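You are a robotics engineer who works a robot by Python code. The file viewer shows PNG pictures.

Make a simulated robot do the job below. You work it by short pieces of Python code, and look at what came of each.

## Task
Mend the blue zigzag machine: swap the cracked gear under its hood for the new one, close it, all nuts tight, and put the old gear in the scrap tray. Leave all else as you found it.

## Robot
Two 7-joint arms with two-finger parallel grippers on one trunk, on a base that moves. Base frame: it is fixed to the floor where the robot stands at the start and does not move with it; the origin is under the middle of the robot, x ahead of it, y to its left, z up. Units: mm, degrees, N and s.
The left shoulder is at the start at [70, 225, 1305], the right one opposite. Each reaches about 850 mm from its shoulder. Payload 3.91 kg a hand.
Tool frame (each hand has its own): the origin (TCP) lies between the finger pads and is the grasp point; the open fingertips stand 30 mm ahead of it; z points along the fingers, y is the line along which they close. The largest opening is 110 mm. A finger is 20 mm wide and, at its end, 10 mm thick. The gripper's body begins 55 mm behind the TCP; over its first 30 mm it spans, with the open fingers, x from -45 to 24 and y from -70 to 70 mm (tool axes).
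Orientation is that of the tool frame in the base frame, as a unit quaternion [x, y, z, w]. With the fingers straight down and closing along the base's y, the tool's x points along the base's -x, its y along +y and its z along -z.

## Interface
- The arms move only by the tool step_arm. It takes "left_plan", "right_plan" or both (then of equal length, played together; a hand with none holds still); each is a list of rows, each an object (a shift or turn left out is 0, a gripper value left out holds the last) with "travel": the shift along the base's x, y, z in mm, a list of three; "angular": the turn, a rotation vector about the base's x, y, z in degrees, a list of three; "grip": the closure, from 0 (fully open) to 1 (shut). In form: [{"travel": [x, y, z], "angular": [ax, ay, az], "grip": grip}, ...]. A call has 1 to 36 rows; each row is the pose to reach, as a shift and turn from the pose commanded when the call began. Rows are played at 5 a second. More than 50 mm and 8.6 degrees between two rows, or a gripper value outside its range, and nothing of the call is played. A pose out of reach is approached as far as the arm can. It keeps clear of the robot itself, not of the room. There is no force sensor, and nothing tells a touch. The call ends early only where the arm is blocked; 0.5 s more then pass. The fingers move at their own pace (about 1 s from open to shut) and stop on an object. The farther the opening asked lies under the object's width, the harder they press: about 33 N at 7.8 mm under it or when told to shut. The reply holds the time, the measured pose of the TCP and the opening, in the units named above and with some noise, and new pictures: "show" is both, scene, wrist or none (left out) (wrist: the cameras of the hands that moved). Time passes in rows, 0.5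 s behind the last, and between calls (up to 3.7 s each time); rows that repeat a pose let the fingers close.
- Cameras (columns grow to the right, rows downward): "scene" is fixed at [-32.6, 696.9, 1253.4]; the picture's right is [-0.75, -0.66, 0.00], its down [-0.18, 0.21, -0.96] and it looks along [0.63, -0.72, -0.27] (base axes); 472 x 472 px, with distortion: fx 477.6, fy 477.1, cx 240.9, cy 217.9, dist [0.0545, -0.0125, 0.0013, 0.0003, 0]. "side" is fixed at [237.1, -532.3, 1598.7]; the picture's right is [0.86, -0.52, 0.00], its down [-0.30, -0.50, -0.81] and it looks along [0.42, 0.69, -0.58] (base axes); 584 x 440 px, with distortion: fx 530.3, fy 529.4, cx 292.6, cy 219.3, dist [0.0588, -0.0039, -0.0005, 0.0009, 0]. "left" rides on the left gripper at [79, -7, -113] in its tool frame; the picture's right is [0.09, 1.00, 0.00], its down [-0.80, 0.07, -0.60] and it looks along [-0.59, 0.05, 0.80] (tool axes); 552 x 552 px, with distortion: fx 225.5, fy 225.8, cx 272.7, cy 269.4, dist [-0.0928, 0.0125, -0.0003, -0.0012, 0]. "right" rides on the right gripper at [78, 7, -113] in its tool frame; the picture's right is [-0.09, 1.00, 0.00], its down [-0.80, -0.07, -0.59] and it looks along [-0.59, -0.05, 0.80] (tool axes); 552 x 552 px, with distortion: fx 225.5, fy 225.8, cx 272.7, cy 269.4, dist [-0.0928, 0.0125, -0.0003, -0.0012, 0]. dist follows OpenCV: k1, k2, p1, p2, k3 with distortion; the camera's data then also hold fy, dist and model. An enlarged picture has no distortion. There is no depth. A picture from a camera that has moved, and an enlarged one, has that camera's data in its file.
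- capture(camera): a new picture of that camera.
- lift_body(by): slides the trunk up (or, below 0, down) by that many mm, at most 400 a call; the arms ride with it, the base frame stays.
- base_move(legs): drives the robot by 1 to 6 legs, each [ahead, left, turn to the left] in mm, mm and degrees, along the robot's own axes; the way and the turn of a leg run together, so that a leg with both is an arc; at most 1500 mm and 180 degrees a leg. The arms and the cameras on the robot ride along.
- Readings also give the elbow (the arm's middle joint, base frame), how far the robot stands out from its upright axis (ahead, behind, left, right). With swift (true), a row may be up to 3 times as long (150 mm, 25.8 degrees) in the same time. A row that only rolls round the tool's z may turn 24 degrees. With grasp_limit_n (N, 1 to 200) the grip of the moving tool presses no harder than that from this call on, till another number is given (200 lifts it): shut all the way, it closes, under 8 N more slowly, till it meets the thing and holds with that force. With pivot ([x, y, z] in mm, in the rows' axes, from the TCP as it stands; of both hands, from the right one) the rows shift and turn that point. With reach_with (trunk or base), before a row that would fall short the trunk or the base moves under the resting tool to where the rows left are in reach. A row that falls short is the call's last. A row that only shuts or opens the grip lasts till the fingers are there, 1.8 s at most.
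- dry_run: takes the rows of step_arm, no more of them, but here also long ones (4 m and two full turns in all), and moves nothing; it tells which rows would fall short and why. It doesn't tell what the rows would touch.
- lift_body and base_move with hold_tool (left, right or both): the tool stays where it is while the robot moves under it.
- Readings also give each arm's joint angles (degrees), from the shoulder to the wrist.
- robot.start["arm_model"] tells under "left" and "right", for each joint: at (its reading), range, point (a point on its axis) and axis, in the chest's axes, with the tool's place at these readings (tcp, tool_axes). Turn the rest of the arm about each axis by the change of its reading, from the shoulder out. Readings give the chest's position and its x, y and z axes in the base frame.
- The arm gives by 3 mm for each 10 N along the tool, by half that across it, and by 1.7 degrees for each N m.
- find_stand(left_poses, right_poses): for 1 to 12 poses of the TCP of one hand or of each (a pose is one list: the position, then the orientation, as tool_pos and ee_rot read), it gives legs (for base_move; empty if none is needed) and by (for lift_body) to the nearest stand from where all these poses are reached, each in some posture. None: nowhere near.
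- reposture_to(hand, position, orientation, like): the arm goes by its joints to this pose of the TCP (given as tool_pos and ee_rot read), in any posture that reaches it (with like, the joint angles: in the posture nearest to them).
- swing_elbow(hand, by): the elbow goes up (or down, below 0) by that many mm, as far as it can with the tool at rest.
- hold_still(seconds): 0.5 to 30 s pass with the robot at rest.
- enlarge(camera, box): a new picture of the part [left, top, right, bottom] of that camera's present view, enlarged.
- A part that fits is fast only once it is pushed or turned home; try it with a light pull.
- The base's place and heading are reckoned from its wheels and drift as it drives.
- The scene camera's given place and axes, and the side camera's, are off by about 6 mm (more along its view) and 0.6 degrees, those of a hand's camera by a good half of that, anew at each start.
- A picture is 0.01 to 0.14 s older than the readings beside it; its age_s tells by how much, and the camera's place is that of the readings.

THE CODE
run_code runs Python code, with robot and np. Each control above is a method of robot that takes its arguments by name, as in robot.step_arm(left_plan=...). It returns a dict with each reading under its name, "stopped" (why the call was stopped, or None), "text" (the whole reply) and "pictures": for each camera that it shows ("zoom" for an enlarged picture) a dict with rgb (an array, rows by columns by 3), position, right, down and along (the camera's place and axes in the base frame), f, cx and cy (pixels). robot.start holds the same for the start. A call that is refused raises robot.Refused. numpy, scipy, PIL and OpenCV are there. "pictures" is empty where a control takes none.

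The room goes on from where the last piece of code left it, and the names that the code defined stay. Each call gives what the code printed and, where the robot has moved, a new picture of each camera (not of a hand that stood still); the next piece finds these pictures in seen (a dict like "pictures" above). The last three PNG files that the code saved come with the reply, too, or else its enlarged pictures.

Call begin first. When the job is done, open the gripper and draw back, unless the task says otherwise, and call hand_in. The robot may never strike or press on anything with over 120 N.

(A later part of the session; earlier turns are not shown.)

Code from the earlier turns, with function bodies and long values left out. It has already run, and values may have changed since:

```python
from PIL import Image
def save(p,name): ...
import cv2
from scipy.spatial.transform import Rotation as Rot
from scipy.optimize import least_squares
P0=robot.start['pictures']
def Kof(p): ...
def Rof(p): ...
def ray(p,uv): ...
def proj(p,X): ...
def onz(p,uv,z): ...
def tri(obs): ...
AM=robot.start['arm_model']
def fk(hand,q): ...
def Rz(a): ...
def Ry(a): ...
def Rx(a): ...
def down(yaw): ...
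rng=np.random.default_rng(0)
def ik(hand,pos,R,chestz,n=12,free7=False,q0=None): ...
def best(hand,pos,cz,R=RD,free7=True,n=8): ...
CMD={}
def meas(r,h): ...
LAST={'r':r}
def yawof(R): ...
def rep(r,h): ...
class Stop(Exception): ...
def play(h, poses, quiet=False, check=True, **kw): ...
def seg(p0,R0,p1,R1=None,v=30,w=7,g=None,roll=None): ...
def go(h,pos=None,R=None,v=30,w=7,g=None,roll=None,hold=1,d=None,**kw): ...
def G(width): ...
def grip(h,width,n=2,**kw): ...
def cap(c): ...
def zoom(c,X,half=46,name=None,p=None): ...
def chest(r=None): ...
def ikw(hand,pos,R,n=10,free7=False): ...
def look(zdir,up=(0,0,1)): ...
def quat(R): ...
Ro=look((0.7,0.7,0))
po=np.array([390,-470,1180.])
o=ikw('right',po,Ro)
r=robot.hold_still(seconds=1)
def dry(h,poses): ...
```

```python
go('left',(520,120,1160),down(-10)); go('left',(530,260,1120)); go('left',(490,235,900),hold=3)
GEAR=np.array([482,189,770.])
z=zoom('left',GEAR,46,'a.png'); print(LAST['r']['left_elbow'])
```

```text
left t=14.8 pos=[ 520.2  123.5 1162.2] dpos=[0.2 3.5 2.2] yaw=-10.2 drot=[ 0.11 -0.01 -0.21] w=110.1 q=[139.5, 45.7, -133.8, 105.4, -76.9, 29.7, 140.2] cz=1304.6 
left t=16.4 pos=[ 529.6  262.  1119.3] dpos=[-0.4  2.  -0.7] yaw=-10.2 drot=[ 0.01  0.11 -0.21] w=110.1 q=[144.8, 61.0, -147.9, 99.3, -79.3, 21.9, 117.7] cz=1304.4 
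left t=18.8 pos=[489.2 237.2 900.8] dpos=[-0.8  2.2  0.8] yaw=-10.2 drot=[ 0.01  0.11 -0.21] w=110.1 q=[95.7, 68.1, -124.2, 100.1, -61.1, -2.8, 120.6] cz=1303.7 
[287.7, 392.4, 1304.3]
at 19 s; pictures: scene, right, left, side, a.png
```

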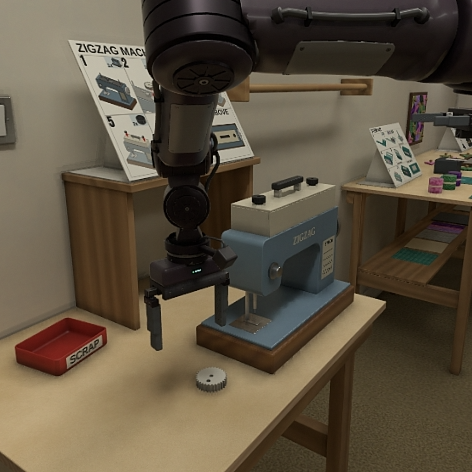

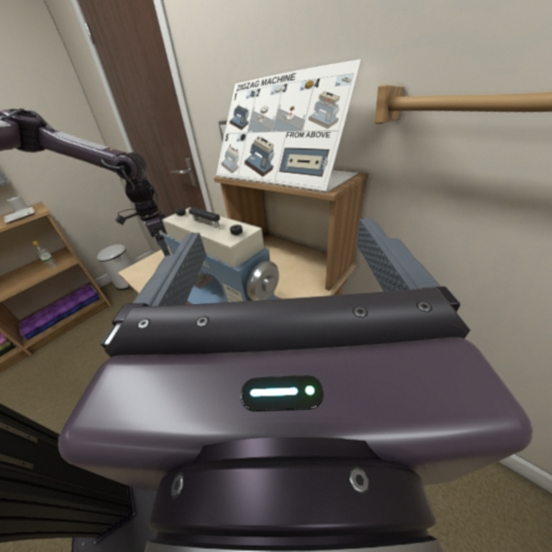

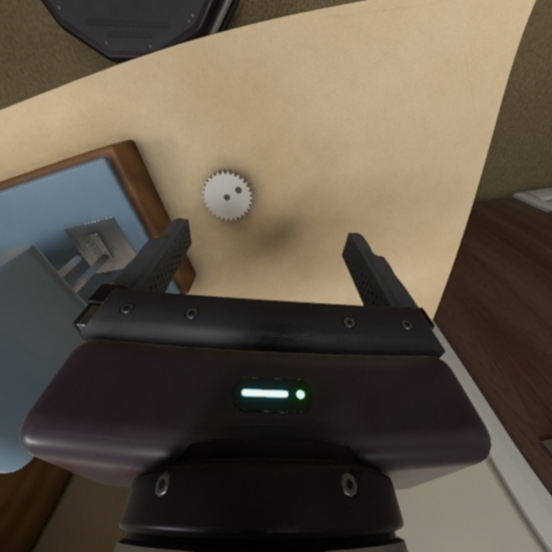

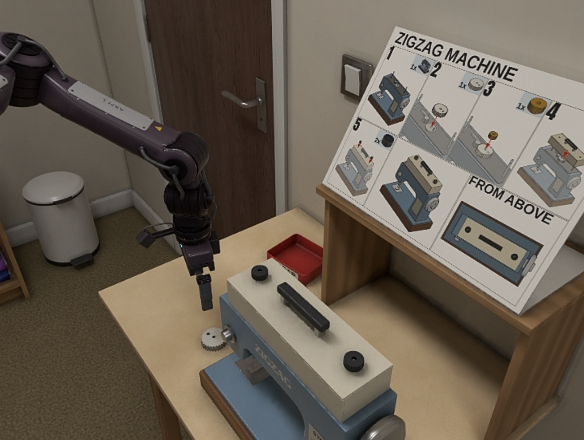

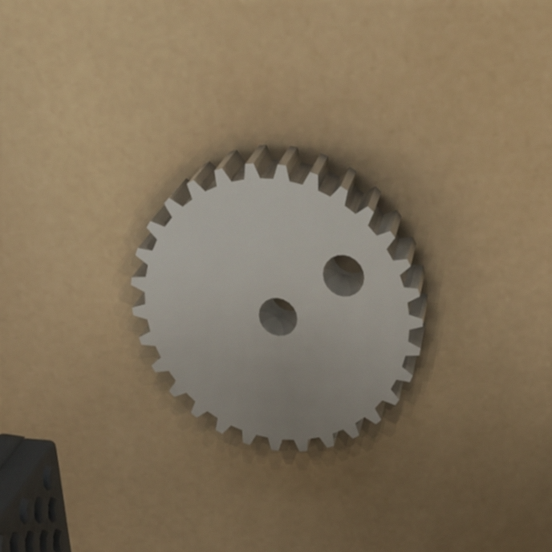

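```python
from scipy import ndimage as ndi
def sync(h):
    CMD[h]=list(meas(LAST['r'],h))
def goto(h,pos,R=None,tol=0.25,roll=None,**kw):
    # free-air move with closed-loop finish
    pos=np.array(pos,float)
    if roll is not None: Rt=Rz(roll)@CMD[h][1]
    else: Rt=CMD[h][1].copy() if R is None else R
    r=go(h,pos,R,roll=roll,hold=2,quiet=True,**kw)
    for i in range(3):
        p,Rm=meas(r,h); e=np.linalg.norm(Rot.from_matrix(Rm@Rt.T).as_rotvec(degrees=True))
        if np.linalg.norm(p-pos)<tol and e<0.15: break
        if np.linalg.norm(p-pos)>8 or e>2: rep(r,h); raise Stop('far off')
        sync(h); r=go(h,pos,Rt,hold=2,quiet=True)
    rep(r,h); return r
def holes(z,c0,minr=6,maxr=70):
    b=ndi.gaussian_filter(z['rgb'][:,:,2].astype(float),1.0)
    out=[]
    for uv in c0:
        best_=None
        # dark blob enclosed by lighter face near uv
        u,v=int(uv[0]),int(uv[1])
        for th in np.arange(60,200,5):
            lab,n=ndi.label(b<th)
            for i,sl in enumerate(ndi.find_objects(lab)):
                m=lab[sl]==i+1; a=m.sum()
                if np.pi*minr**2<a<np.pi*maxr**2 and sl[0].start>0 and sl[1].start>0 and sl[0].stop<b.shape[0] and sl[1].stop<b.shape[1]:
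                    pass
        out.append(best_)
    return out
def findholes(z):
    im=z['rgb'].astype(float); b=ndi.gaussian_filter(im[:,:,2],1.0)
    grey=ndi.gaussian_filter(im[:,:,2]/(im[:,:,0]+1),1.0)
    face=(grey>0.85)&(b>90)
    lab,n=ndi.label(face)
    if n==0: return []
    i=np.argmax(ndi.sum(face,lab,range(1,n+1)))+1; f=lab==i
    hl=ndi.binary_fill_holes(f)&~f; lab,n=ndi.label(hl); res=[]
    for i in range(1,n+1):
        m=lab==i
        if m.sum()<150: continue
        ring=ndi.binary_dilation(m,iterations=7)&~ndi.binary_dilation(m,iterations=4)
        inn=m&~ndi.binary_erosion(m,iterations=5)
        th=(np.median(b[ring])+np.median(b[inn]))/2
        m2=ndi.binary_fill_holes((b<th)&ndi.binary_dilation(m,iterations=4))
        y,x=np.nonzero(m2); res.append((np.array([x.mean(),y.mean()]),np.sqrt(m2.sum()/np.pi)))
    y,x=np.nonzero(ndi.binary_fill_holes(f)); c=np.array([x.mean(),y.mean()])
    return sorted(res,key=lambda h:np.linalg.norm(h[0]-c))
print(findholes(z))
CAL=[]
def calshot(half=60):
    z=zoom('left',GEAR,half); h=findholes(z); print('   ',[(a.round(1),round(b,1)) for a,b in h])
    CAL.append((z,h,LAST['r']))
calshot()
for pos,yaw in (((490,235,840),-10),((440,225,840),-10),((520,250,860),-10)):
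    goto('left',pos,down(yaw)); calshot()
for pos,roll in (((480,235,840),-50),((480,225,840),-50),((470,225,860),-50),((470,235,840),-30)):
    goto('left',pos,roll=roll,w=20); calshot()
```

```text
[(array([277.67, 316.4 ]), np.float64(19.05758589474819)), (array([343.09, 275.02]), np.float64(20.606440453634313))]
    [(array([280.1, 311.8]), np.float64(14.5)), (array([330. , 280.3]), np.float64(15.7))]
left t=21.9 pos=[489.1 234.7 841.7] dpos=[-0.9 -0.3  1.7] yaw=-10.1 drot=[-0.34  0.03 -0.1 ] w=110.1 q=[86.3, 63.3, -124.5, 93.3, -51.9, -3.6, 119.3] cz=1303.6 
    [(array([340.7, 277. ]), np.float64(19.4))]
left t=25.2 pos=[439.2 224.2 838.9] dpos=[-0.8 -0.8 -1.1] yaw=-9.8 drot=[-0.33  0.14  0.24] w=110.1 q=[81.7, 69.0, -121.0, 103.0, -52.1, -10.8, 121.4] cz=1306.4 
    []
left t=28.7 pos=[519.6 250.3 860.3] dpos=[-0.4  0.3  0.3] yaw=-10.2 drot=[-0.02 -0.23 -0.21] w=110.1 q=[83.7, 63.1, -117.1, 87.5, -56.9, -1.7, 114.5] cz=1306.2 
    [(array([279.8, 321.1]), np.float64(18.0)), (array([337.7, 280.6]), np.float64(19.7))]
Traceback (most recent call last):
  File "code16", line 59, in <module>
    goto('left',pos,roll=roll,w=20); calshot()
    ~~~~^^^^^^^^^^^^^^^^^^^^^^^^^^^
  File "code16", line 10, in goto
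    r=go(h,pos,R,roll=roll,hold=2,quiet=True,**kw)
  File "code9", line 55, in go
    return play(h,s+[s[-1]]*hold,**kw)
  File "code9", line 37, in play
    r=robot.step_arm(**{h+'_plan':rows},**kw); LAST['r']=r
Refused: row 1 steps farther than a row can; nothing moved
at 29 s; pictures: scene, left, side, 048_zoom.png, 054_zoom.png, 060_zoom.png
```

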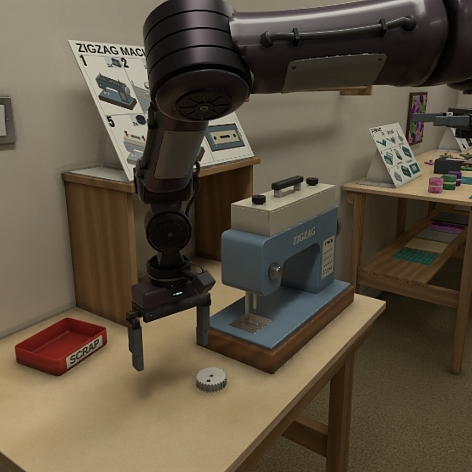

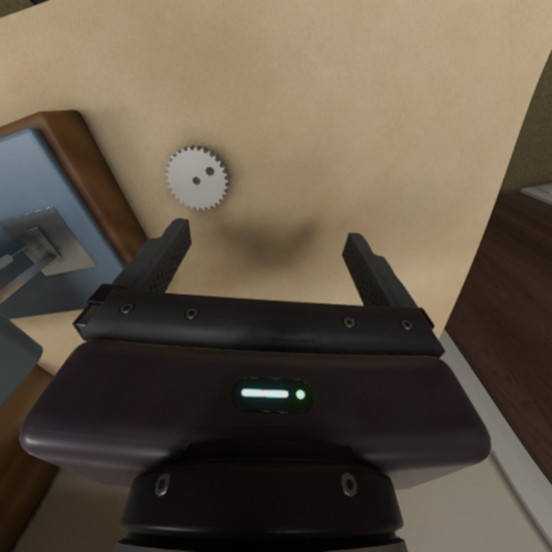

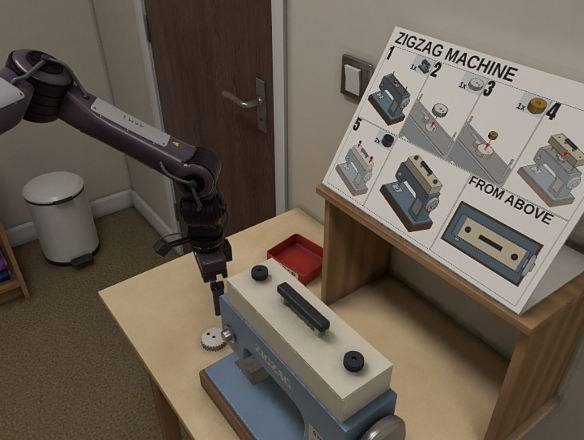

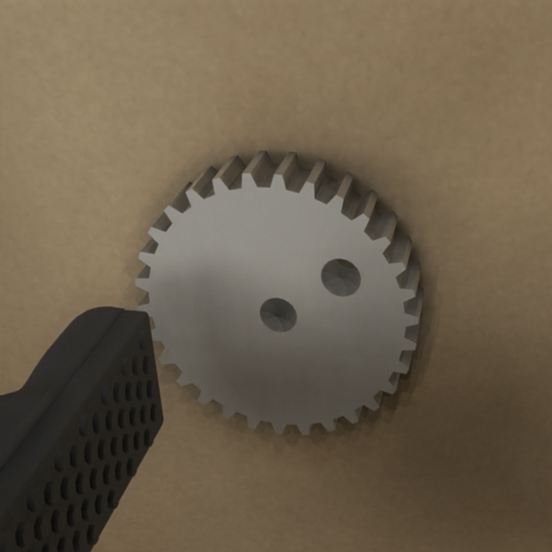

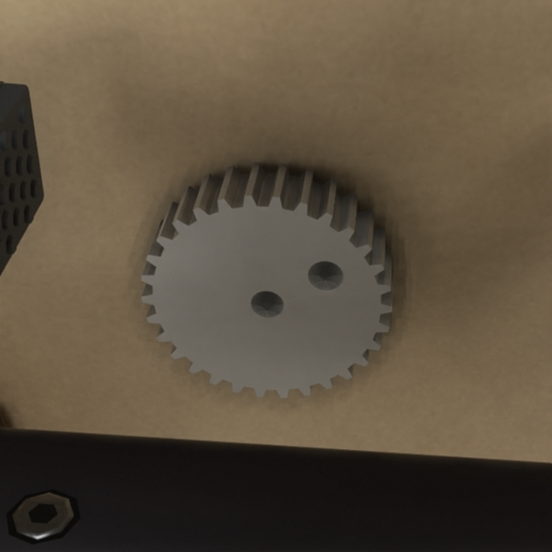

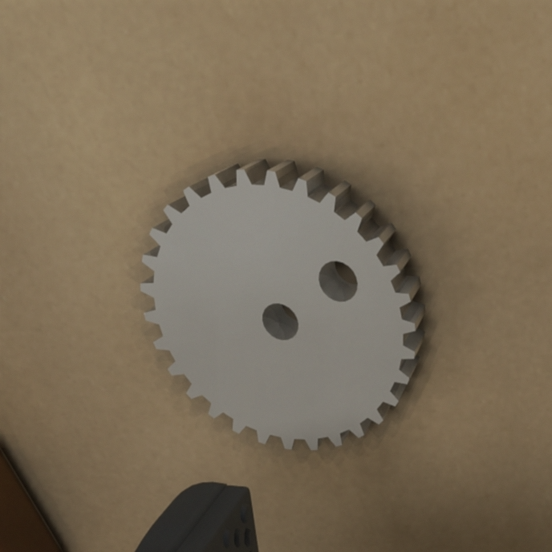

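```python
def wait(s=0.5,h='left',q=False):
    r=robot.hold_still(seconds=s); LAST['r']=r
    if not q: rep(r,h)
    return r
wait();wait();wait(2)
for d in ((1,0,0),(1,0,0),(0,1,0),(0,1,0),(0,0,1),(0,0,1),(-2,-2,-2)):
    print(d); go('left',d=d,hold=0); wait(1)
go('left',d=(-40,-15,0),hold=0); wait(); wait(); wait(2)
```

```text
left t=29.2 pos=[519.5 250.2 860.3] dpos=[-0.5  0.2  0.3] yaw=-10.2 drot=[-0.02 -0.23 -0.21] w=110.1 q=[83.7, 63.1, -117.1, 87.5, -56.9, -1.7, 114.5] cz=1306.2 
left t=29.7 pos=[519.6 250.3 860.3] dpos=[-0.4  0.3  0.3] yaw=-10.2 drot=[-0.02 -0.23 -0.21] w=110.1 q=[83.7, 63.1, -117.1, 87.5, -56.9, -1.7, 114.5] cz=1306.2 
left t=31.7 pos=[519.6 250.3 860.3] dpos=[-0.4  0.3  0.3] yaw=-10.2 drot=[-0.02 -0.23 -0.21] w=110.1 q=[83.7, 63.1, -117.1, 87.5, -56.9, -1.7, 114.5] cz=1306.2 
(1, 0, 0)
left t=32.3 pos=[520.  250.5 857.5] dpos=[-1.   0.5 -2.5] yaw=-10.2 drot=[-0.02 -0.23 -0.21] w=110.1 q=[83.6, 62.9, -117.1, 87.2, -56.8, -1.6, 114.5] cz=1306.1 
left t=33.3 pos=[519.9 250.4 857.5] dpos=[-1.1  0.4 -2.5] yaw=-10.2 drot=[-0.02 -0.23 -0.21] w=110.1 q=[83.6, 62.9, -117.0, 87.2, -56.8, -1.6, 114.5] cz=1306.2 
(1, 0, 0)
left t=33.7 pos=[520.1 250.9 857.8] dpos=[-1.9  0.9 -2.2] yaw=-10.2 drot=[-0.02 -0.23 -0.21] w=110.1 q=[83.6, 63.0, -117.0, 87.2, -56.9, -1.6, 114.4] cz=1306.2 
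left t=34.7 pos=[520.2 250.9 857.9] dpos=[-1.8  0.9 -2.1] yaw=-10.2 drot=[-0.02 -0.23 -0.21] w=110.1 q=[83.6, 63.0, -117.0, 87.2, -56.9, -1.6, 114.4] cz=1306.2 
(0, 1, 0)
left t=35.0 pos=[520.1 250.9 857.9] dpos=[-1.9 -0.1 -2.1] yaw=-10.2 drot=[-0.02 -0.23 -0.21] w=110.1 q=[83.6, 63.0, -117.0, 87.2, -56.9, -1.6, 114.4] cz=1306.2 
left t=36.0 pos=[520.1 250.9 857.9] dpos=[-1.9 -0.1 -2.1] yaw=-10.2 drot=[-0.02 -0.23 -0.21] w=110.1 q=[83.6, 63.0, -117.0, 87.2, -56.9, -1.6, 114.4] cz=1306.2 
(0, 1, 0)
left t=36.5 pos=[519.3 252.9 860.3] dpos=[-2.7  0.9  0.3] yaw=-10.2 drot=[-0.02 -0.23 -0.21] w=110.1 q=[83.7, 63.2, -117.0, 87.3, -57.0, -1.6, 114.3] cz=1306.1 
left t=37.5 pos=[519.4 252.8 860.3] dpos=[-2.6  0.8  0.3] yaw=-10.2 drot=[-0.02 -0.23 -0.21] w=110.1 q=[83.7, 63.2, -117.0, 87.3, -56.9, -1.6, 114.3] cz=1306.2 
(0, 0, 1)
left t=37.8 pos=[519.4 253.  860.4] dpos=[-2.6  1.  -0.6] yaw=-10.2 drot=[-0.02 -0.23 -0.21] w=110.1 q=[83.7, 63.2, -117.0, 87.3, -57.0, -1.6, 114.2] cz=1306.1 
left t=38.8 pos=[519.7 253.3 860.7] dpos=[-2.3  1.3 -0.3] yaw=-10.2 drot=[-0.02 -0.23 -0.21] w=110.1 q=[83.7, 63.2, -117.0, 87.2, -57.0, -1.5, 114.2] cz=1306.2 
(0, 0, 1)
left t=39.3 pos=[522.1 252.8 861.6] dpos=[ 0.1  0.8 -0.4] yaw=-10.2 drot=[-0.02 -0.23 -0.21] w=110.1 q=[83.9, 63.3, -116.9, 87.3, -57.2, -1.5, 114.2] cz=1306.2 
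left t=40.3 pos=[522.2 252.7 861.6] dpos=[ 0.2  0.7 -0.4] yaw=-10.2 drot=[-0.02 -0.23 -0.21] w=110.1 q=[83.9, 63.3, -116.9, 87.3, -57.2, -1.5, 114.2] cz=1306.2 
(-2, -2, -2)
left t=40.9 pos=[518.3 249.6 858.4] dpos=[-1.7 -0.4 -1.6] yaw=-10.2 drot=[-0.02 -0.23 -0.21] w=110.1 q=[83.5, 63.2, -116.9, 87.7, -56.9, -1.9, 114.5] cz=1306.1 
left t=41.9 pos=[518.2 250.  858.3] dpos=[-1.8  0.  -1.7] yaw=-10.2 drot=[-0.02 -0.23 -0.21] w=110.1 q=[83.5, 63.2, -116.9, 87.7, -56.9, -1.9, 114.5] cz=1306.2 
left t=42.9 pos=[479.8 235.4 857.9] dpos=[-0.2  0.4 -2.1] yaw=-10.2 drot=[-0.02 -0.23 -0.21] w=110.1 q=[82.5, 67.2, -116.5, 96.9, -56.8, -6.9, 118.2] cz=1306.1 
left t=43.4 pos=[479.5 235.6 858.2] dpos=[-0.5  0.6 -1.8] yaw=-10.2 drot=[-0.02 -0.23 -0.21] w=110.1 q=[82.5, 67.3, -116.5, 96.9, -56.8, -6.9, 118.2] cz=1306.2 
left t=43.9 pos=[479.6 235.5 858.3] dpos=[-0.4  0.5 -1.7] yaw=-10.2 drot=[-0.02 -0.23 -0.21] w=110.1 q=[82.5, 67.2, -116.5, 96.9, -56.8, -6.9, 118.2] cz=1306.2 
left t=45.9 pos=[479.6 235.5 858.2] dpos=[-0.4  0.5 -1.8] yaw=-10.2 drot=[-0.02 -0.23 -0.21] w=110.1 q=[82.5, 67.2, -116.5, 96.9, -56.8, -6.9, 118.2] cz=1306.2
at 46 s; pictures: scene, left, side
```

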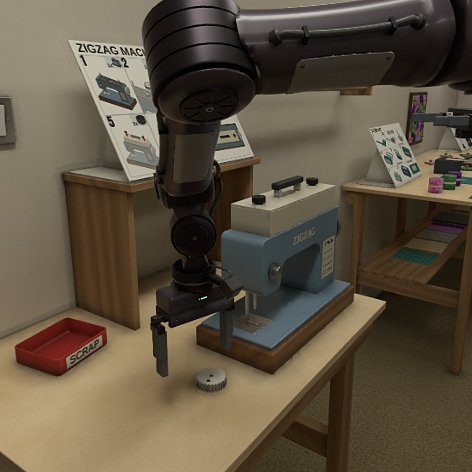

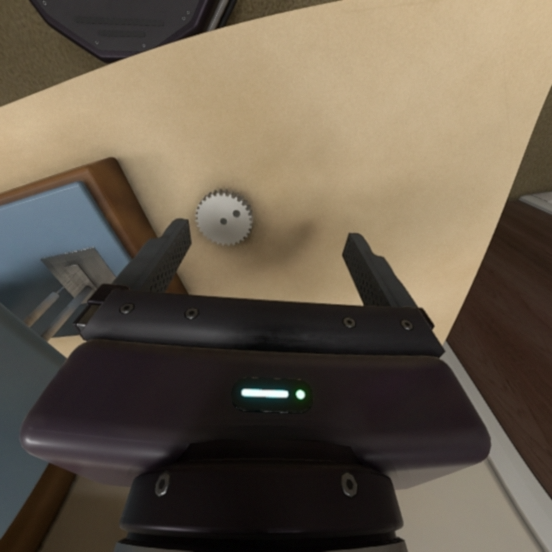

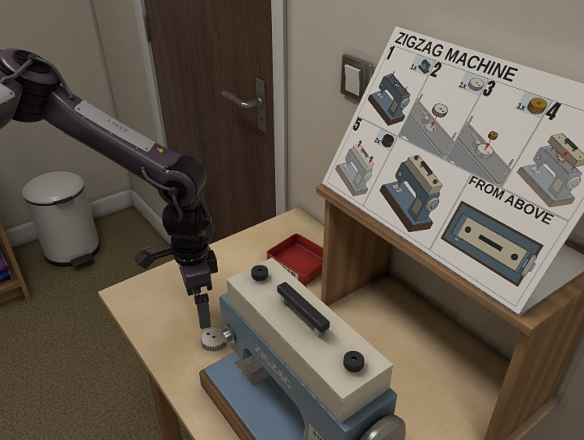

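```python
# nominal camera mount from readings
def mount_est(h,items):
    Rs=[];ts=[]
    for r,p in items:
        tp,tR=meas(r,h); Rs.append(Rot.from_matrix(tR.T@Rof(p))); ts.append(tR.T@(np.array(p['position'])-tp))
    return Rot.concatenate(Rs).mean().as_matrix(),np.mean(ts,0),np.std(ts,0)
MR,Mt,sd=mount_est('left',[(c[2],c[0]) for c in CAL]+[(robot.start,P0['left'])]); print(MR,Mt,sd)
def fine(h='left'):
    p=cap(h); return Rof(p)@MR.T
R_ref=fine()
def logstep(d,hold=0):
    r=go('left',d=d,hold=hold,quiet=True); p,_=meas(r,'left')
    print(np.array(d),'err',p-CMD['left'][0],'rot',Rot.from_matrix(fine()@R_ref.T).as_rotvec(degrees=True),r['left_joint angles'],r['time_s'])
for i in range(6): logstep((0.5,0,0))
for i in range(6): logstep((-0.5,0,0))
for i in range(6): logstep((0,0,-0.5))
for i in range(4): logstep((0,0,0),3)
```

```text
[[ 0.09 -0.8  -0.59]
 [ 1.    0.07  0.05]
 [-0.   -0.6   0.8 ]] [  79.09   -7.9  -112.52] [0.84 0.85 0.5 ]
[0.5 0.  0. ] err [ 0.6 -0.7 -1.7] rot [ 0.01  0.01 -0.01] [82.5, 67.3, -116.5, 96.9, -56.9, -6.8, 118.2] 46.4
[0.5 0.  0. ] err [-1.   0.4 -0.1] rot [-0.05  0.08 -0.1 ] [82.6, 67.2, -116.4, 96.8, -57.0, -6.8, 118.2] 46.7
[0.5 0.  0. ] err [-1.4  0.3 -0.1] rot [-0.04  0.07 -0.09] [82.6, 67.2, -116.4, 96.8, -57.0, -6.8, 118.2] 47.0
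[0.5 0.  0. ] err [-1.7  0.6  0.3] rot [-0.05  0.08 -0.12] [82.6, 67.2, -116.4, 96.8, -57.0, -6.7, 118.1] 47.4
[0.5 0.  0. ] err [-0.9  1.  -1. ] rot [-0.12  0.08 -0.15] [82.6, 67.2, -116.4, 96.6, -57.0, -6.7, 118.1] 47.9
[0.5 0.  0. ] err [-0.9 -0.5 -1.9] rot [-0.03 -0.03 -0.02] [82.5, 67.0, -116.3, 96.4, -56.9, -6.6, 118.1] 48.5
[-0.5  0.   0. ] err [ 0.1  0.3 -1.4] rot [-0.08  0.11 -0.08] [82.5, 67.1, -116.3, 96.6, -57.0, -6.7, 118.1] 48.9
[-0.5  0.   0. ] err [-1.3  0.2 -0.4] rot [ 0.01 -0.02 -0.03] [82.5, 67.2, -116.3, 96.8, -57.0, -6.8, 118.2] 49.2
[-0.5  0.   0. ] err [-0.3 -0.2  0.1] rot [-0.05  0.01 -0.08] [82.5, 67.3, -116.3, 96.9, -56.9, -6.9, 118.2] 49.6
[-0.5  0.   0. ] err [ 0.1 -0.2  0. ] rot [-0.05  0.02 -0.08] [82.4, 67.3, -116.3, 96.9, -56.9, -6.9, 118.2] 49.9
[-0.5  0.   0. ] err [-0.7 -1.2 -0.8] rot [ 0.03 -0.02 -0.11] [82.5, 67.4, -116.3, 97.1, -57.0, -7.0, 118.2] 50.4
[-0.5  0.   0. ] err [-1.2  1.  -0.3] rot [-0.05 -0.05 -0.07] [82.5, 67.7, -116.3, 97.4, -57.0, -7.1, 118.2] 50.8
[ 0.   0.  -0.5] err [-1.2  0.9  0.2] rot [-0.07 -0.05 -0.08] [82.5, 67.7, -116.3, 97.4, -57.0, -7.1, 118.2] 51.1
[ 0.   0.  -0.5] err [-0.9  1.2  0.2] rot [-0.08 -0.05 -0.09] [82.4, 67.7, -116.3, 97.3, -56.9, -7.0, 118.1] 51.5
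[ 0.   0.  -0.5] err [-1.8  0.4 -0.1] rot [-0.11 -0.02 -0.08] [82.3, 67.7, -116.3, 97.3, -56.8, -7.1, 118.1] 51.9
[ 0.   0.  -0.5] err [-0.5  0.   0.3] rot [-0.02 -0.04 -0.14] [82.2, 67.5, -116.3, 97.1, -56.7, -7.0, 118.1] 52.4
[ 0.   0.  -0.5] err [-1.4  0.1 -0.6] rot [-0.02 -0.08 -0.06] [82.1, 67.5, -116.3, 97.1, -56.6, -7.1, 118.1] 52.9
[ 0.   0.  -0.5] err [-1.5  0.  -0.1] rot [-0.02 -0.08 -0.07] [82.1, 67.5, -116.3, 97.1, -56.6, -7.1, 118.1] 53.2
[0 0 0] err [-1.5  0.  -0.1] rot [-0.03 -0.08 -0.08] [82.1, 67.5, -116.3, 97.1, -56.6, -7.1, 118.1] 54.1
[0 0 0] err [-1.5  0.  -0.1] rot [-0.02 -0.07 -0.07] [82.1, 67.5, -116.3, 97.1, -56.6, -7.1, 118.1] 55.0
[0 0 0] err [-1.5  0.  -0.1] rot [-0.02 -0.08 -0.07] [82.1, 67.5, -116.3, 97.1, -56.6, -7.1, 118.1] 55.9
[0 0 0] err [-1.5  0.  -0.1] rot [-0.02 -0.08 -0.07] [82.1, 67.5, -116.3, 97.1, -56.6, -7.1, 118.1] 56.8
at 57 s; pictures: scene, side
```

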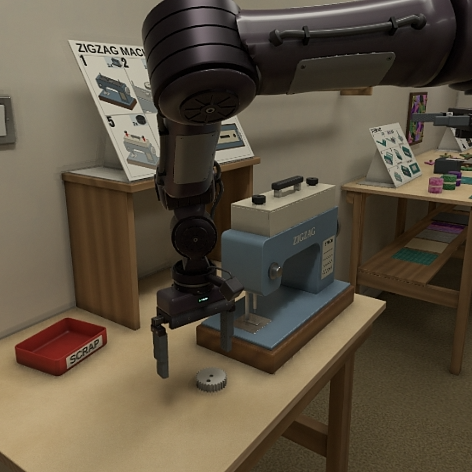

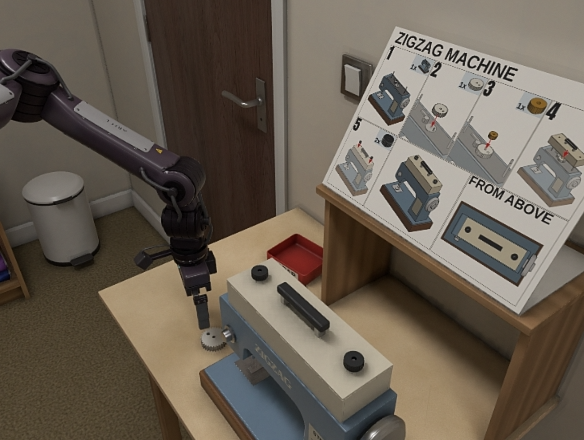

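```python
for r,p in [(c[2],c[0]) for c in CAL]+[(robot.start,P0['left'])]:
    tp,tR=meas(r,'left'); print(tR.T@(np.array(p['position'])-tp), Rot.from_matrix(tR.T@Rof(p)@MR.T).as_rotvec(degrees=True), r['left_ee_rot'])
for i in range(4):
    r=go('left',d=(3*(-1)**i,0,0),quiet=True,show='wrist'); tp,tR=meas(r,'left')
    for p in (r['pictures']['left'],cap('left')):
        print(tR.T@(np.array(p['position'])-tp), Rot.from_matrix(tR.T@Rof(p)@MR.T).as_rotvec(degrees=True), r['left_ee_rot'],tp,p['position'])
```

```text
[  77.95   -8.53 -112.14] [-0.1   0.   -0.11] [0.089, 0.996, 0.0, -0.001]
[  78.46   -6.93 -111.8 ] [-0.14  0.04  0.03] [0.088, 0.996, -0.003, 0.0]
[  79.27   -9.22 -113.23] [-0.02 -0.08  0.06] [0.085, 0.996, -0.003, -0.001]
[  79.39   -7.43 -112.62] [0.02 0.02 0.02] [0.089, 0.996, 0.0, 0.002]
[  80.4    -7.37 -112.81] [ 0.24  0.02 -0.01] [0.0, 1.0, 0.001, 0.0]
[  78.99   -7.97 -113.42] [0.06 0.07 0.06] [0.089, 0.996, 0.0, 0.002] [481.4 234.7 855.5] [401.8 240.9 968.6]
[  78.99   -7.97 -113.42] [0.06 0.07 0.06] [0.089, 0.996, 0.0, 0.002] [481.4 234.7 855.5] [401.8 240.9 968.6]
[  77.92   -8.22 -113.02] [0.07 0.14 0.04] [0.09, 0.996, 0.001, 0.002] [478.2 235.6 856.8] [399.6 241.3 969.5]
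[  77.92   -8.22 -113.02] [0.07 0.14 0.04] [0.09, 0.996, 0.001, 0.002] [478.2 235.6 856.8] [399.6 241.3 969.5]
[  78.76   -5.4  -112.35] [ 0.14  0.04 -0.06] [0.09, 0.996, 0.001, 0.001] [482.1 235.5 856.6] [403.4 244.1 968.8]
[  78.76   -5.4  -112.35] [ 0.14  0.04 -0.06] [0.09, 0.996, 0.001, 0.001] [482.1 235.5 856.6] [403.4 244.1 968.8]
[  78.46   -8.01 -113.92] [0.   0.05 0.1 ] [0.09, 0.996, 0.001, 0.002] [479.3 236.5 855.5] [400.2 242.5 969.1]
[  78.46   -8.01 -113.92] [0.   0.05 0.1 ] [0.09, 0.996, 0.001, 0.002] [479.3 236.5 855.5] [400.2 242.5 969.1]
at 59 s; pictures: scene, side
```

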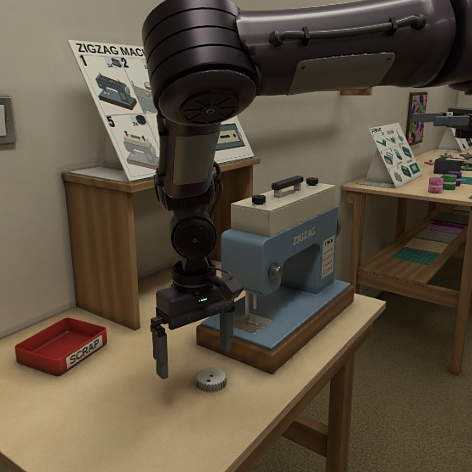

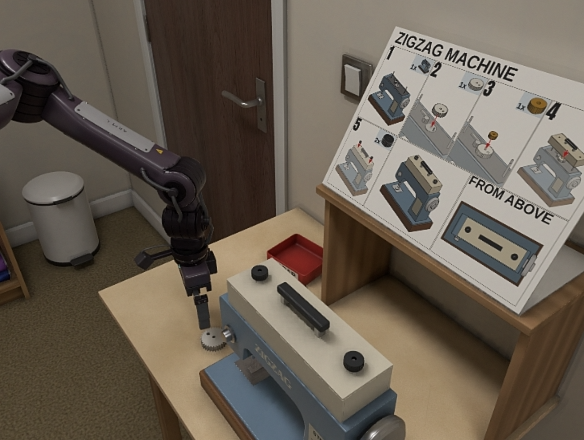

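```python
def edgefit(z,c,r0,sign=1,ch=2,n=72,span=0.45,ret=False):
    # fit ellipse to radial edge round c (dark inside if sign=1)
    im=ndi.gaussian_filter(z['rgb'][:,:,ch].astype(float) if ch is not None else z['rgb'].mean(2),0.9)
    c=np.array(c,float); rad=np.full(n,float(r0)); th=np.arange(n)*2*np.pi/n
    for it in range(3):
        sp=(span if it==0 else 0.2)*r0
        t=np.linspace(-sp,sp,61); pts=[];w=[]
        for a,r_ in zip(th,rad):
            u=np.array([np.cos(a),np.sin(a)]); P=c+np.outer(r_+t,u)
            v=ndi.map_coordinates(im,[P[:,1],P[:,0]],order=3,mode='nearest'); g=np.gradient(v)*sign
            k=np.argmax(g[1:-1])+1; den=g[k-1]-2*g[k]+g[k+1]; dk=0.5*(g[k-1]-g[k+1])/den if den<0 else 0
            pts.append(c+u*(r_+t[k]+np.clip(dk,-1,1)*(t[1]-t[0]))); w.append(g[k])
        pts=np.array(pts)
        def res(x):
            A=np.array([[x[2],x[4]],[x[4],x[3]]]); return (np.linalg.norm((pts-x[:2])@A,axis=1)-1)*r0
        s=least_squares(res,[c[0],c[1],1/r0,1/r0,0],loss='cauchy',f_scale=0.4,x_scale=[1,1,1e-3,1e-3,1e-3]); x=s.x
        c=x[:2]; A=np.array([[x[2],x[4]],[x[4],x[3]]]); rad=1/np.linalg.norm(np.c_[np.cos(th),np.sin(th)]@A,axis=1)
    return c,np.sort(1/np.linalg.eigvalsh(A)),np.median(np.abs(s.fun))
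def zbox(c,box): return robot.enlarge(camera=c,box=box)['pictures']['zoom']
log=[]
box=[178,172,270,264]
z=zbox('left',box); save(z,'a.png'); h=findholes(z); print(h)
```

```text
[]
at 59 s; pictures: a.png
```

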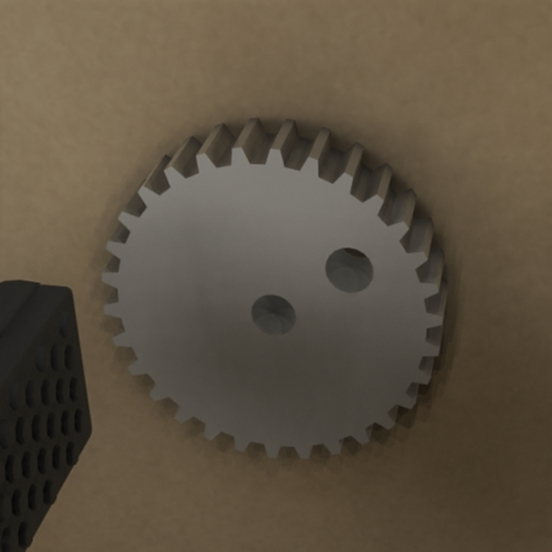

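```python
c1=edgefit(z,(273,314),21); c2=edgefit(z,(349,270),23); print(c1,c2)
zref=z; X1=onz(zref,c1[0],770); X2=onz(zref,c2[0],770); print(X1,X2)
c0=CMD['left'][0].copy(); t0=meas(LAST['r'],'left')[0]; cc=c2[0]
for d in [(0.5,0,0)]*5+[(-0.5,0,0)]*5+[(0,0.5,0)]*3+[(0,-0.5,0)]*3:
    r=go('left',d=d,quiet=True); z=zbox('left',box); e=edgefit(z,cc,23); cc=e[0]
    seen_=X2-onz(zref,e[0],770)
    print('cmd',CMD['left'][0]-c0,'seen',seen_[:2],'tool',meas(r,'left')[0]-t0,'cam',z['position']-zref['position'],round(e[2],2))
```

```text
(array([273.06, 314.5 ]), array([19.41, 22.9 ]), np.float64(0.07235238092986329)) (array([348.86, 269.79]), array([21.76, 24.53]), np.float64(0.053139925929291565))
[488.67 186.24 770.  ] [482.15 200.13 770.  ]
cmd [0.5 0.  0. ] seen [-0.14  0.24] tool [-0.1  0.2 -0.1] cam [ 0.1  0.2 -0.1] 0.05
cmd [1. 0. 0.] seen [ 0.91 -0.19] tool [ 1.6 -0.8  1.3] cam [-0.3 -0.7 -0.1] 0.06
cmd [1.5 0.  0. ] seen [ 0.97 -0.25] tool [ 1.6 -0.8  1.4] cam [-0.3 -0.7 -0.1] 0.05
cmd [2. 0. 0.] seen [1.15 0.22] tool [ 1.9 -0.5  1. ] cam [ 0.2 -0.5 -0.4] 0.06
cmd [2.5 0.  0. ] seen [1.6  0.01] tool [ 2.   0.2 -0.7] cam [ 2.6 -0.6 -1.4] 0.06
cmd [2. 0. 0.] seen [ 1.21 -0.37] tool [ 2.  -1.4  0. ] cam [ 0.4 -0.6 -1.3] 0.05
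cmd [1.5 0.  0. ] seen [ 0.93 -0.69] tool [ 1.6 -1.6  0.5] cam [ 0.  -0.8 -0.9] 0.06
cmd [1. 0. 0.] seen [ 0.3  -0.82] tool [ 0.8 -1.  -0.4] cam [-0.4 -2.2 -1. ] 0.05
cmd [0.5 0.  0. ] seen [ 0.14 -0.88] tool [ 0.7 -1.1 -0.5] cam [-0.5 -2.3 -1.1] 0.05
cmd [0. 0. 0.] seen [-1.03 -0.52] tool [-1.3 -0.9  1.1] cam [-0.2 -1.  -0.7] 0.06
cmd [0.  0.5 0. ] seen [-0.82 -0.45] tool [-1.1 -0.9  1.1] cam [ 0.  -1.  -0.7] 0.05
cmd [0. 1. 0.] seen [-0.86 -0.46] tool [-1.1 -0.9  1. ] cam [-0.1 -1.  -0.7] 0.05
cmd [0.  1.5 0. ] seen [-0.53 -0.21] tool [-0.9 -0.6  1.4] cam [ 0.1 -0.6 -0.3] 0.06
cmd [0. 1. 0.] seen [-0.39 -0.16] tool [-0.8 -0.5  1.5] cam [ 0.2 -0.6 -0.3] 0.06
cmd [0.  0.5 0. ] seen [-0.47 -0.14] tool [-0.9 -0.5  1.5] cam [ 0.1 -0.6 -0.3] 0.06
cmd [0. 0. 0.] seen [-0.5  -0.14] tool [-0.9 -0.5  1.5] cam [ 0.1 -0.6 -0.3] 0.05
at 67 s; pictures: scene, side, 168_zoom.png, 170_zoom.png, 172_zoom.png
```

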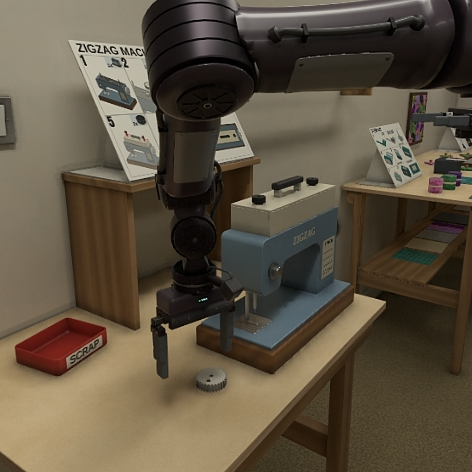

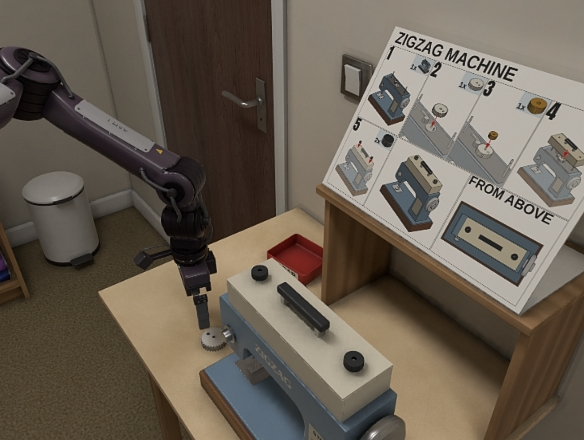

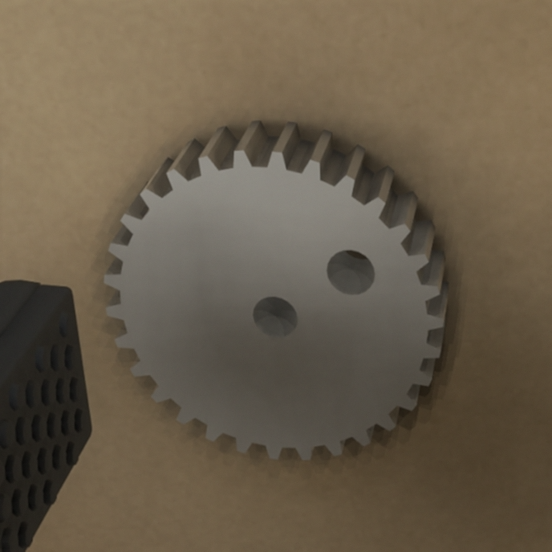

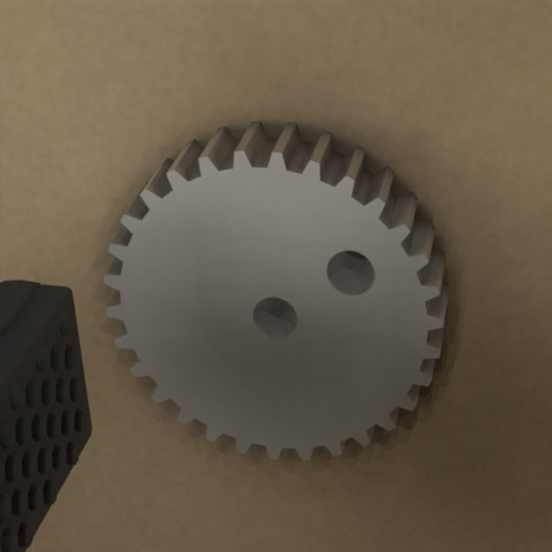

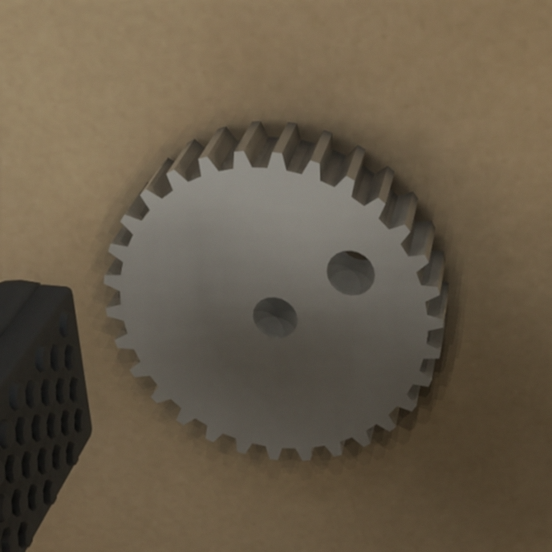

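```python
Mt=np.array([79.,-7.4,-112.9])
def toolpose(r,p,h='left'):
    R=Rof(p)@MR.T
    return (np.array(r[h+'_tool_pos'])+np.array(p['position'])-R@Mt)/2,R
ERR=[]
def mv(pos=None,R=None,h='left',log=True,**kw):
    kw.setdefault('hold',2)
    r=go(h,pos,R,quiet=True,**kw)
    if h=='left':
        p,Rm=toolpose(r,cap(h)); e=np.r_[p-CMD[h][0],Rot.from_matrix(Rm@CMD[h][1].T).as_rotvec(degrees=True)]
        ERR.append(e)
        if log: print(f"t={r['time_s']} cmd={CMD[h][0]} yaw={yawof(CMD[h][1]):.1f} err={e} w={r['left_width']} q={r['left_joint angles']} cz={r['chest position'][2]}")
    elif log: rep(r,h)
    return r
def roll(a,w=20,**kw): return mv(roll=a,w=w,**kw)
CAL=[]
def calshot():
    z=zoom('left',GEAR,52); CAL.append((z,LAST['r'],CMD['left'][0].copy()))
GEAR=np.array([488,187,770.])
for rl,pts in ((0,((490,225,835),(445,225,835),(520,235,880))),(-50,((490,230,880),(470,215,835))),(-50,((490,220,835),(480,260,880))),(-50,((490,220,880),(500,215,835))),(-30,((475,235,835),(520,235,880)))):
    if rl: roll(rl)
    for p in pts: mv(p); calshot()
```

```text
t=68.4 cmd=[490. 225. 835.] yaw=-10.0 err=[-1.24 -0.71 -1.8   0.1  -0.09 -0.36] w=110.1 q=[82.7, 62.4, -120.8, 93.4, -52.7, -5.6, 120.0] cz=1301.8
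t=69.3 cmd=[445. 225. 835.] yaw=-10.0 err=[ 0.31  0.14 -1.61  0.02 -0.14 -0.31] w=110.1 q=[81.6, 68.3, -121.0, 101.8, -52.0, -10.7, 120.7] cz=1301.8
t=70.5 cmd=[520. 235. 880.] yaw=-10.0 err=[ 0.6   0.76  0.03 -0.07 -0.03 -0.37] w=110.1 q=[85.9, 63.7, -115.4, 90.7, -60.6, -2.3, 116.8] cz=1304.7
t=71.5 cmd=[520. 235. 880.] yaw=-60.0 err=[-1.03  0.22 -0.19  0.04  0.3  -0.15] w=110.1 q=[89.8, 62.0, -121.9, 90.5, -57.9, -0.3, 68.5] cz=1308.3
t=72.5 cmd=[490. 230. 880.] yaw=-60.0 err=[-0.52 -0.86 -0.91  0.04  0.35  0.04] w=110.1 q=[88.5, 66.3, -119.8, 97.7, -59.1, -4.6, 70.6] cz=1306.2
t=73.4 cmd=[470. 215. 835.] yaw=-60.0 err=[-2.65 -0.4  -1.35  0.11  0.22  0.13] w=110.1 q=[81.5, 63.4, -120.7, 96.9, -52.3, -8.0, 72.1] cz=1306.2
t=74.8 cmd=[470. 215. 835.] yaw=-110.0 err=[-2.4  -0.56 -0.49 -0.09 -0.03 -0.36] w=110.1 q=[80.8, 63.8, -119.4, 97.1, -52.7, -8.4, 21.4] cz=1307.5
t=75.8 cmd=[490. 220. 835.] yaw=-110.0 err=[-0.9  -0.54 -0.74 -0.08  0.02 -0.16] w=110.1 q=[80.7, 61.8, -118.7, 92.5, -53.1, -5.9, 19.9] cz=1307.6
t=77.0 cmd=[480. 260. 880.] yaw=-110.0 err=[-2.76  1.21 -1.58  0.02 -0.06 -0.12] w=110.1 q=[86.4, 72.2, -117.3, 98.4, -59.4, -5.4, 14.9] cz=1307.5
t=78.3 cmd=[480. 260. 880.] yaw=-160.0 err=[-1.67  1.52 -0.91 -0.23  0.03 -0.13] w=110.1 q=[90.5, 71.5, -122.4, 98.4, -58.0, -4.0, -34.3] cz=1307.2
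t=79.5 cmd=[490. 220. 880.] yaw=-160.0 err=[-1.92  1.52  0.6  -0.39 -0.03  0.02] w=110.1 q=[89.1, 65.7, -120.4, 98.4, -58.8, -4.5, -28.4] cz=1307.2
t=81.2 cmd=[500. 215. 835.] yaw=-160.0 err=[-0.3   0.82 -0.56 -0.29 -0.08 -0.06] w=110.1 q=[82.4, 59.6, -120.7, 90.6, -52.4, -4.0, -29.2] cz=1307.2
t=82.1 cmd=[500. 215. 835.] yaw=170.0 err=[-0.53  0.58 -1.27 -0.22  0.2  -0.12] w=110.1 q=[83.1, 59.0, -121.8, 90.3, -52.3, -3.5, -58.9] cz=1307.1
t=83.3 cmd=[475. 235. 835.] yaw=170.0 err=[ 0.12 -0.41  0.16 -0.1   0.24  0.03] w=110.1 q=[83.3, 64.7, -122.5, 94.9, -51.7, -5.6, -60.8] cz=1307.1
t=85.2 cmd=[520. 235. 880.] yaw=170.0 err=[-1.76 -0.7  -0.54 -0.2   0.17  0.1 ] w=110.1 q=[88.3, 62.6, -119.3, 90.6, -59.2, -0.9, -61.7] cz=1307.1
at 85 s; pictures: scene, left, side, 215_zoom.png, 221_zoom.png, 225_zoom.png
```

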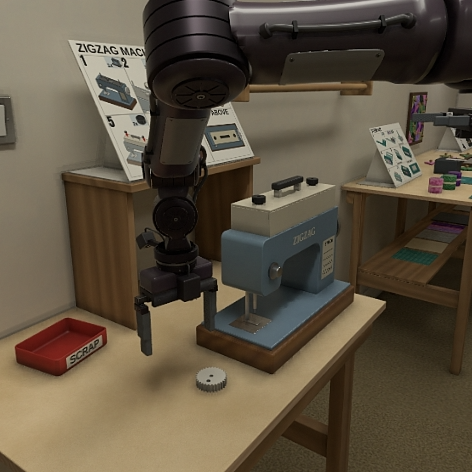

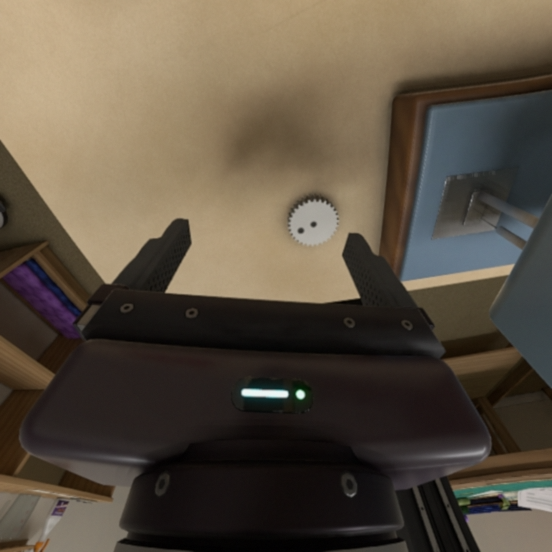

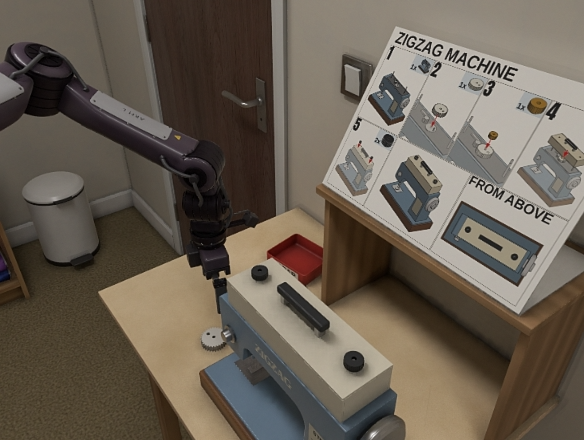

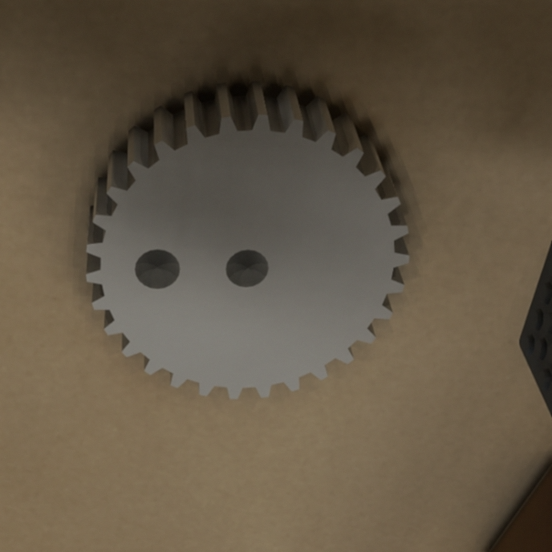

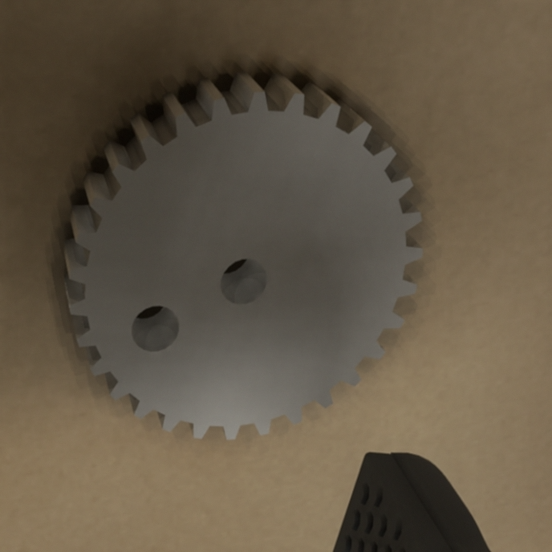

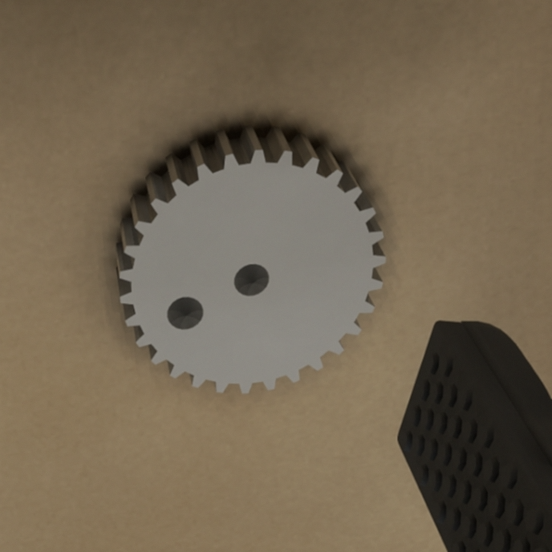

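```python
roll(90)
base=CMD['left'][1].copy()
for p,R in (((490,235,850),Rx(-25)@base),((490,250,900),Rx(-12)@base),((480,235,860),Ry(-25)@base),((500,235,860),Ry(8)@base)):
    print(dry('left',[(p,R)])); mv(p,R); calshot()
mv((490,240,900),base); roll(90); base=CMD['left'][1].copy()
for p,R in (((470,235,850),Ry(-28)@base),((490,240,850),Rx(-28)@base),((490,250,1000),base),((540,250,1050),base)):
    print(dry('left',[(p,R)])); mv(p,R); calshot()
ims=[cv2.resize(c[0]['rgb'],(276,276)) for c in CAL]
while len(ims)%5: ims.append(np.zeros_like(ims[0]))
Image.fromarray(np.vstack([np.hstack(ims[i:i+5]) for i in range(0,len(ims),5)])).save('a.png')
```

```text
t=86.7 cmd=[520. 235. 880.] yaw=-100.0 err=[-1.57 -1.09 -1.64 -0.15  0.02 -0.06] w=110.1 q=[78.9, 64.4, -106.2, 89.8, -63.5, -4.6, 25.2] cz=1305.9
every row is in reach
t=88.2 cmd=[490. 235. 850.] yaw=-101.0 err=[ 0.26 -0.61 -1.02  0.05 -0.34 -0.03] w=110.1 q=[68.3, 73.7, -104.5, 87.1, -44.1, 18.7, 14.1] cz=1305.9
every row is in reach
t=89.4 cmd=[490. 250. 900.] yaw=-100.2 err=[-1.24 -1.58 -0.15  0.11 -0.23 -0.01] w=110.1 q=[78.8, 76.7, -104.8, 96.2, -58.7, 5.1, 18.8] cz=1307.1
every row is in reach
t=90.6 cmd=[480. 235. 860.] yaw=-99.1 err=[-1.08 -1.01  0.52  0.19 -0.06  0.04] w=110.1 q=[67.8, 81.4, -110.7, 112.3, -26.6, -30.9, 15.0] cz=1307.1
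every row is in reach
t=92.5 cmd=[500. 235. 860.] yaw=-99.9 err=[-1.3   0.66 -0.39 -0.04 -0.09 -0.21] w=110.1 q=[76.0, 60.3, -106.4, 83.9, -67.2, 0.4, 23.9] cz=1308.5
t=93.7 cmd=[490. 240. 900.] yaw=-100.0 err=[-2.46 -0.11 -2.05 -0.08 -0.14 -0.19] w=110.1 q=[78.8, 71.1, -104.1, 98.9, -65.6, -7.4, 26.6] cz=1308.5
t=95.1 cmd=[490. 240. 900.] yaw=-10.0 err=[-2.36 -0.24 -2.06  0.39  0.05 -0.09] w=110.1 q=[72.6, 71.0, -96.2, 98.2, -68.3, -9.1, 115.9] cz=1308.1
every row is in reach
t=96.8 cmd=[470. 235. 850.] yaw=-11.3 err=[-1.08 -0.26 -2.33  0.2  -0.01 -0.01] w=110.1 q=[56.7, 82.1, -104.6, 112.9, -17.5, -33.8, 99.7] cz=1307.7
every row is in reach
t=98.7 cmd=[490. 240. 850.] yaw=-8.8 err=[-0.66 -0.55 -2.64  0.36  0.11 -0.02] w=110.1 q=[69.7, 73.9, -107.4, 85.3, -42.1, 22.9, 103.5] cz=1305.4
every row is in reach
t=100.4 cmd=[ 490.  250. 1000.] yaw=-10.0 err=[-0.77  0.21 -1.87  0.4   0.14 -0.45] w=110.1 q=[88.6, 76.6, -96.1, 105.4, -83.1, -2.6, 118.5] cz=1305.3
every row is in reach
t=101.7 cmd=[ 540.  250. 1050.] yaw=-10.0 err=[-0.44 -0.44 -2.2   0.25  0.27 -0.33] w=110.1 q=[109.3, 67.8, -113.5, 95.1, -84.0, 6.4, 116.0] cz=1304.9
at 102 s; pictures: scene, left, side, a.png
```

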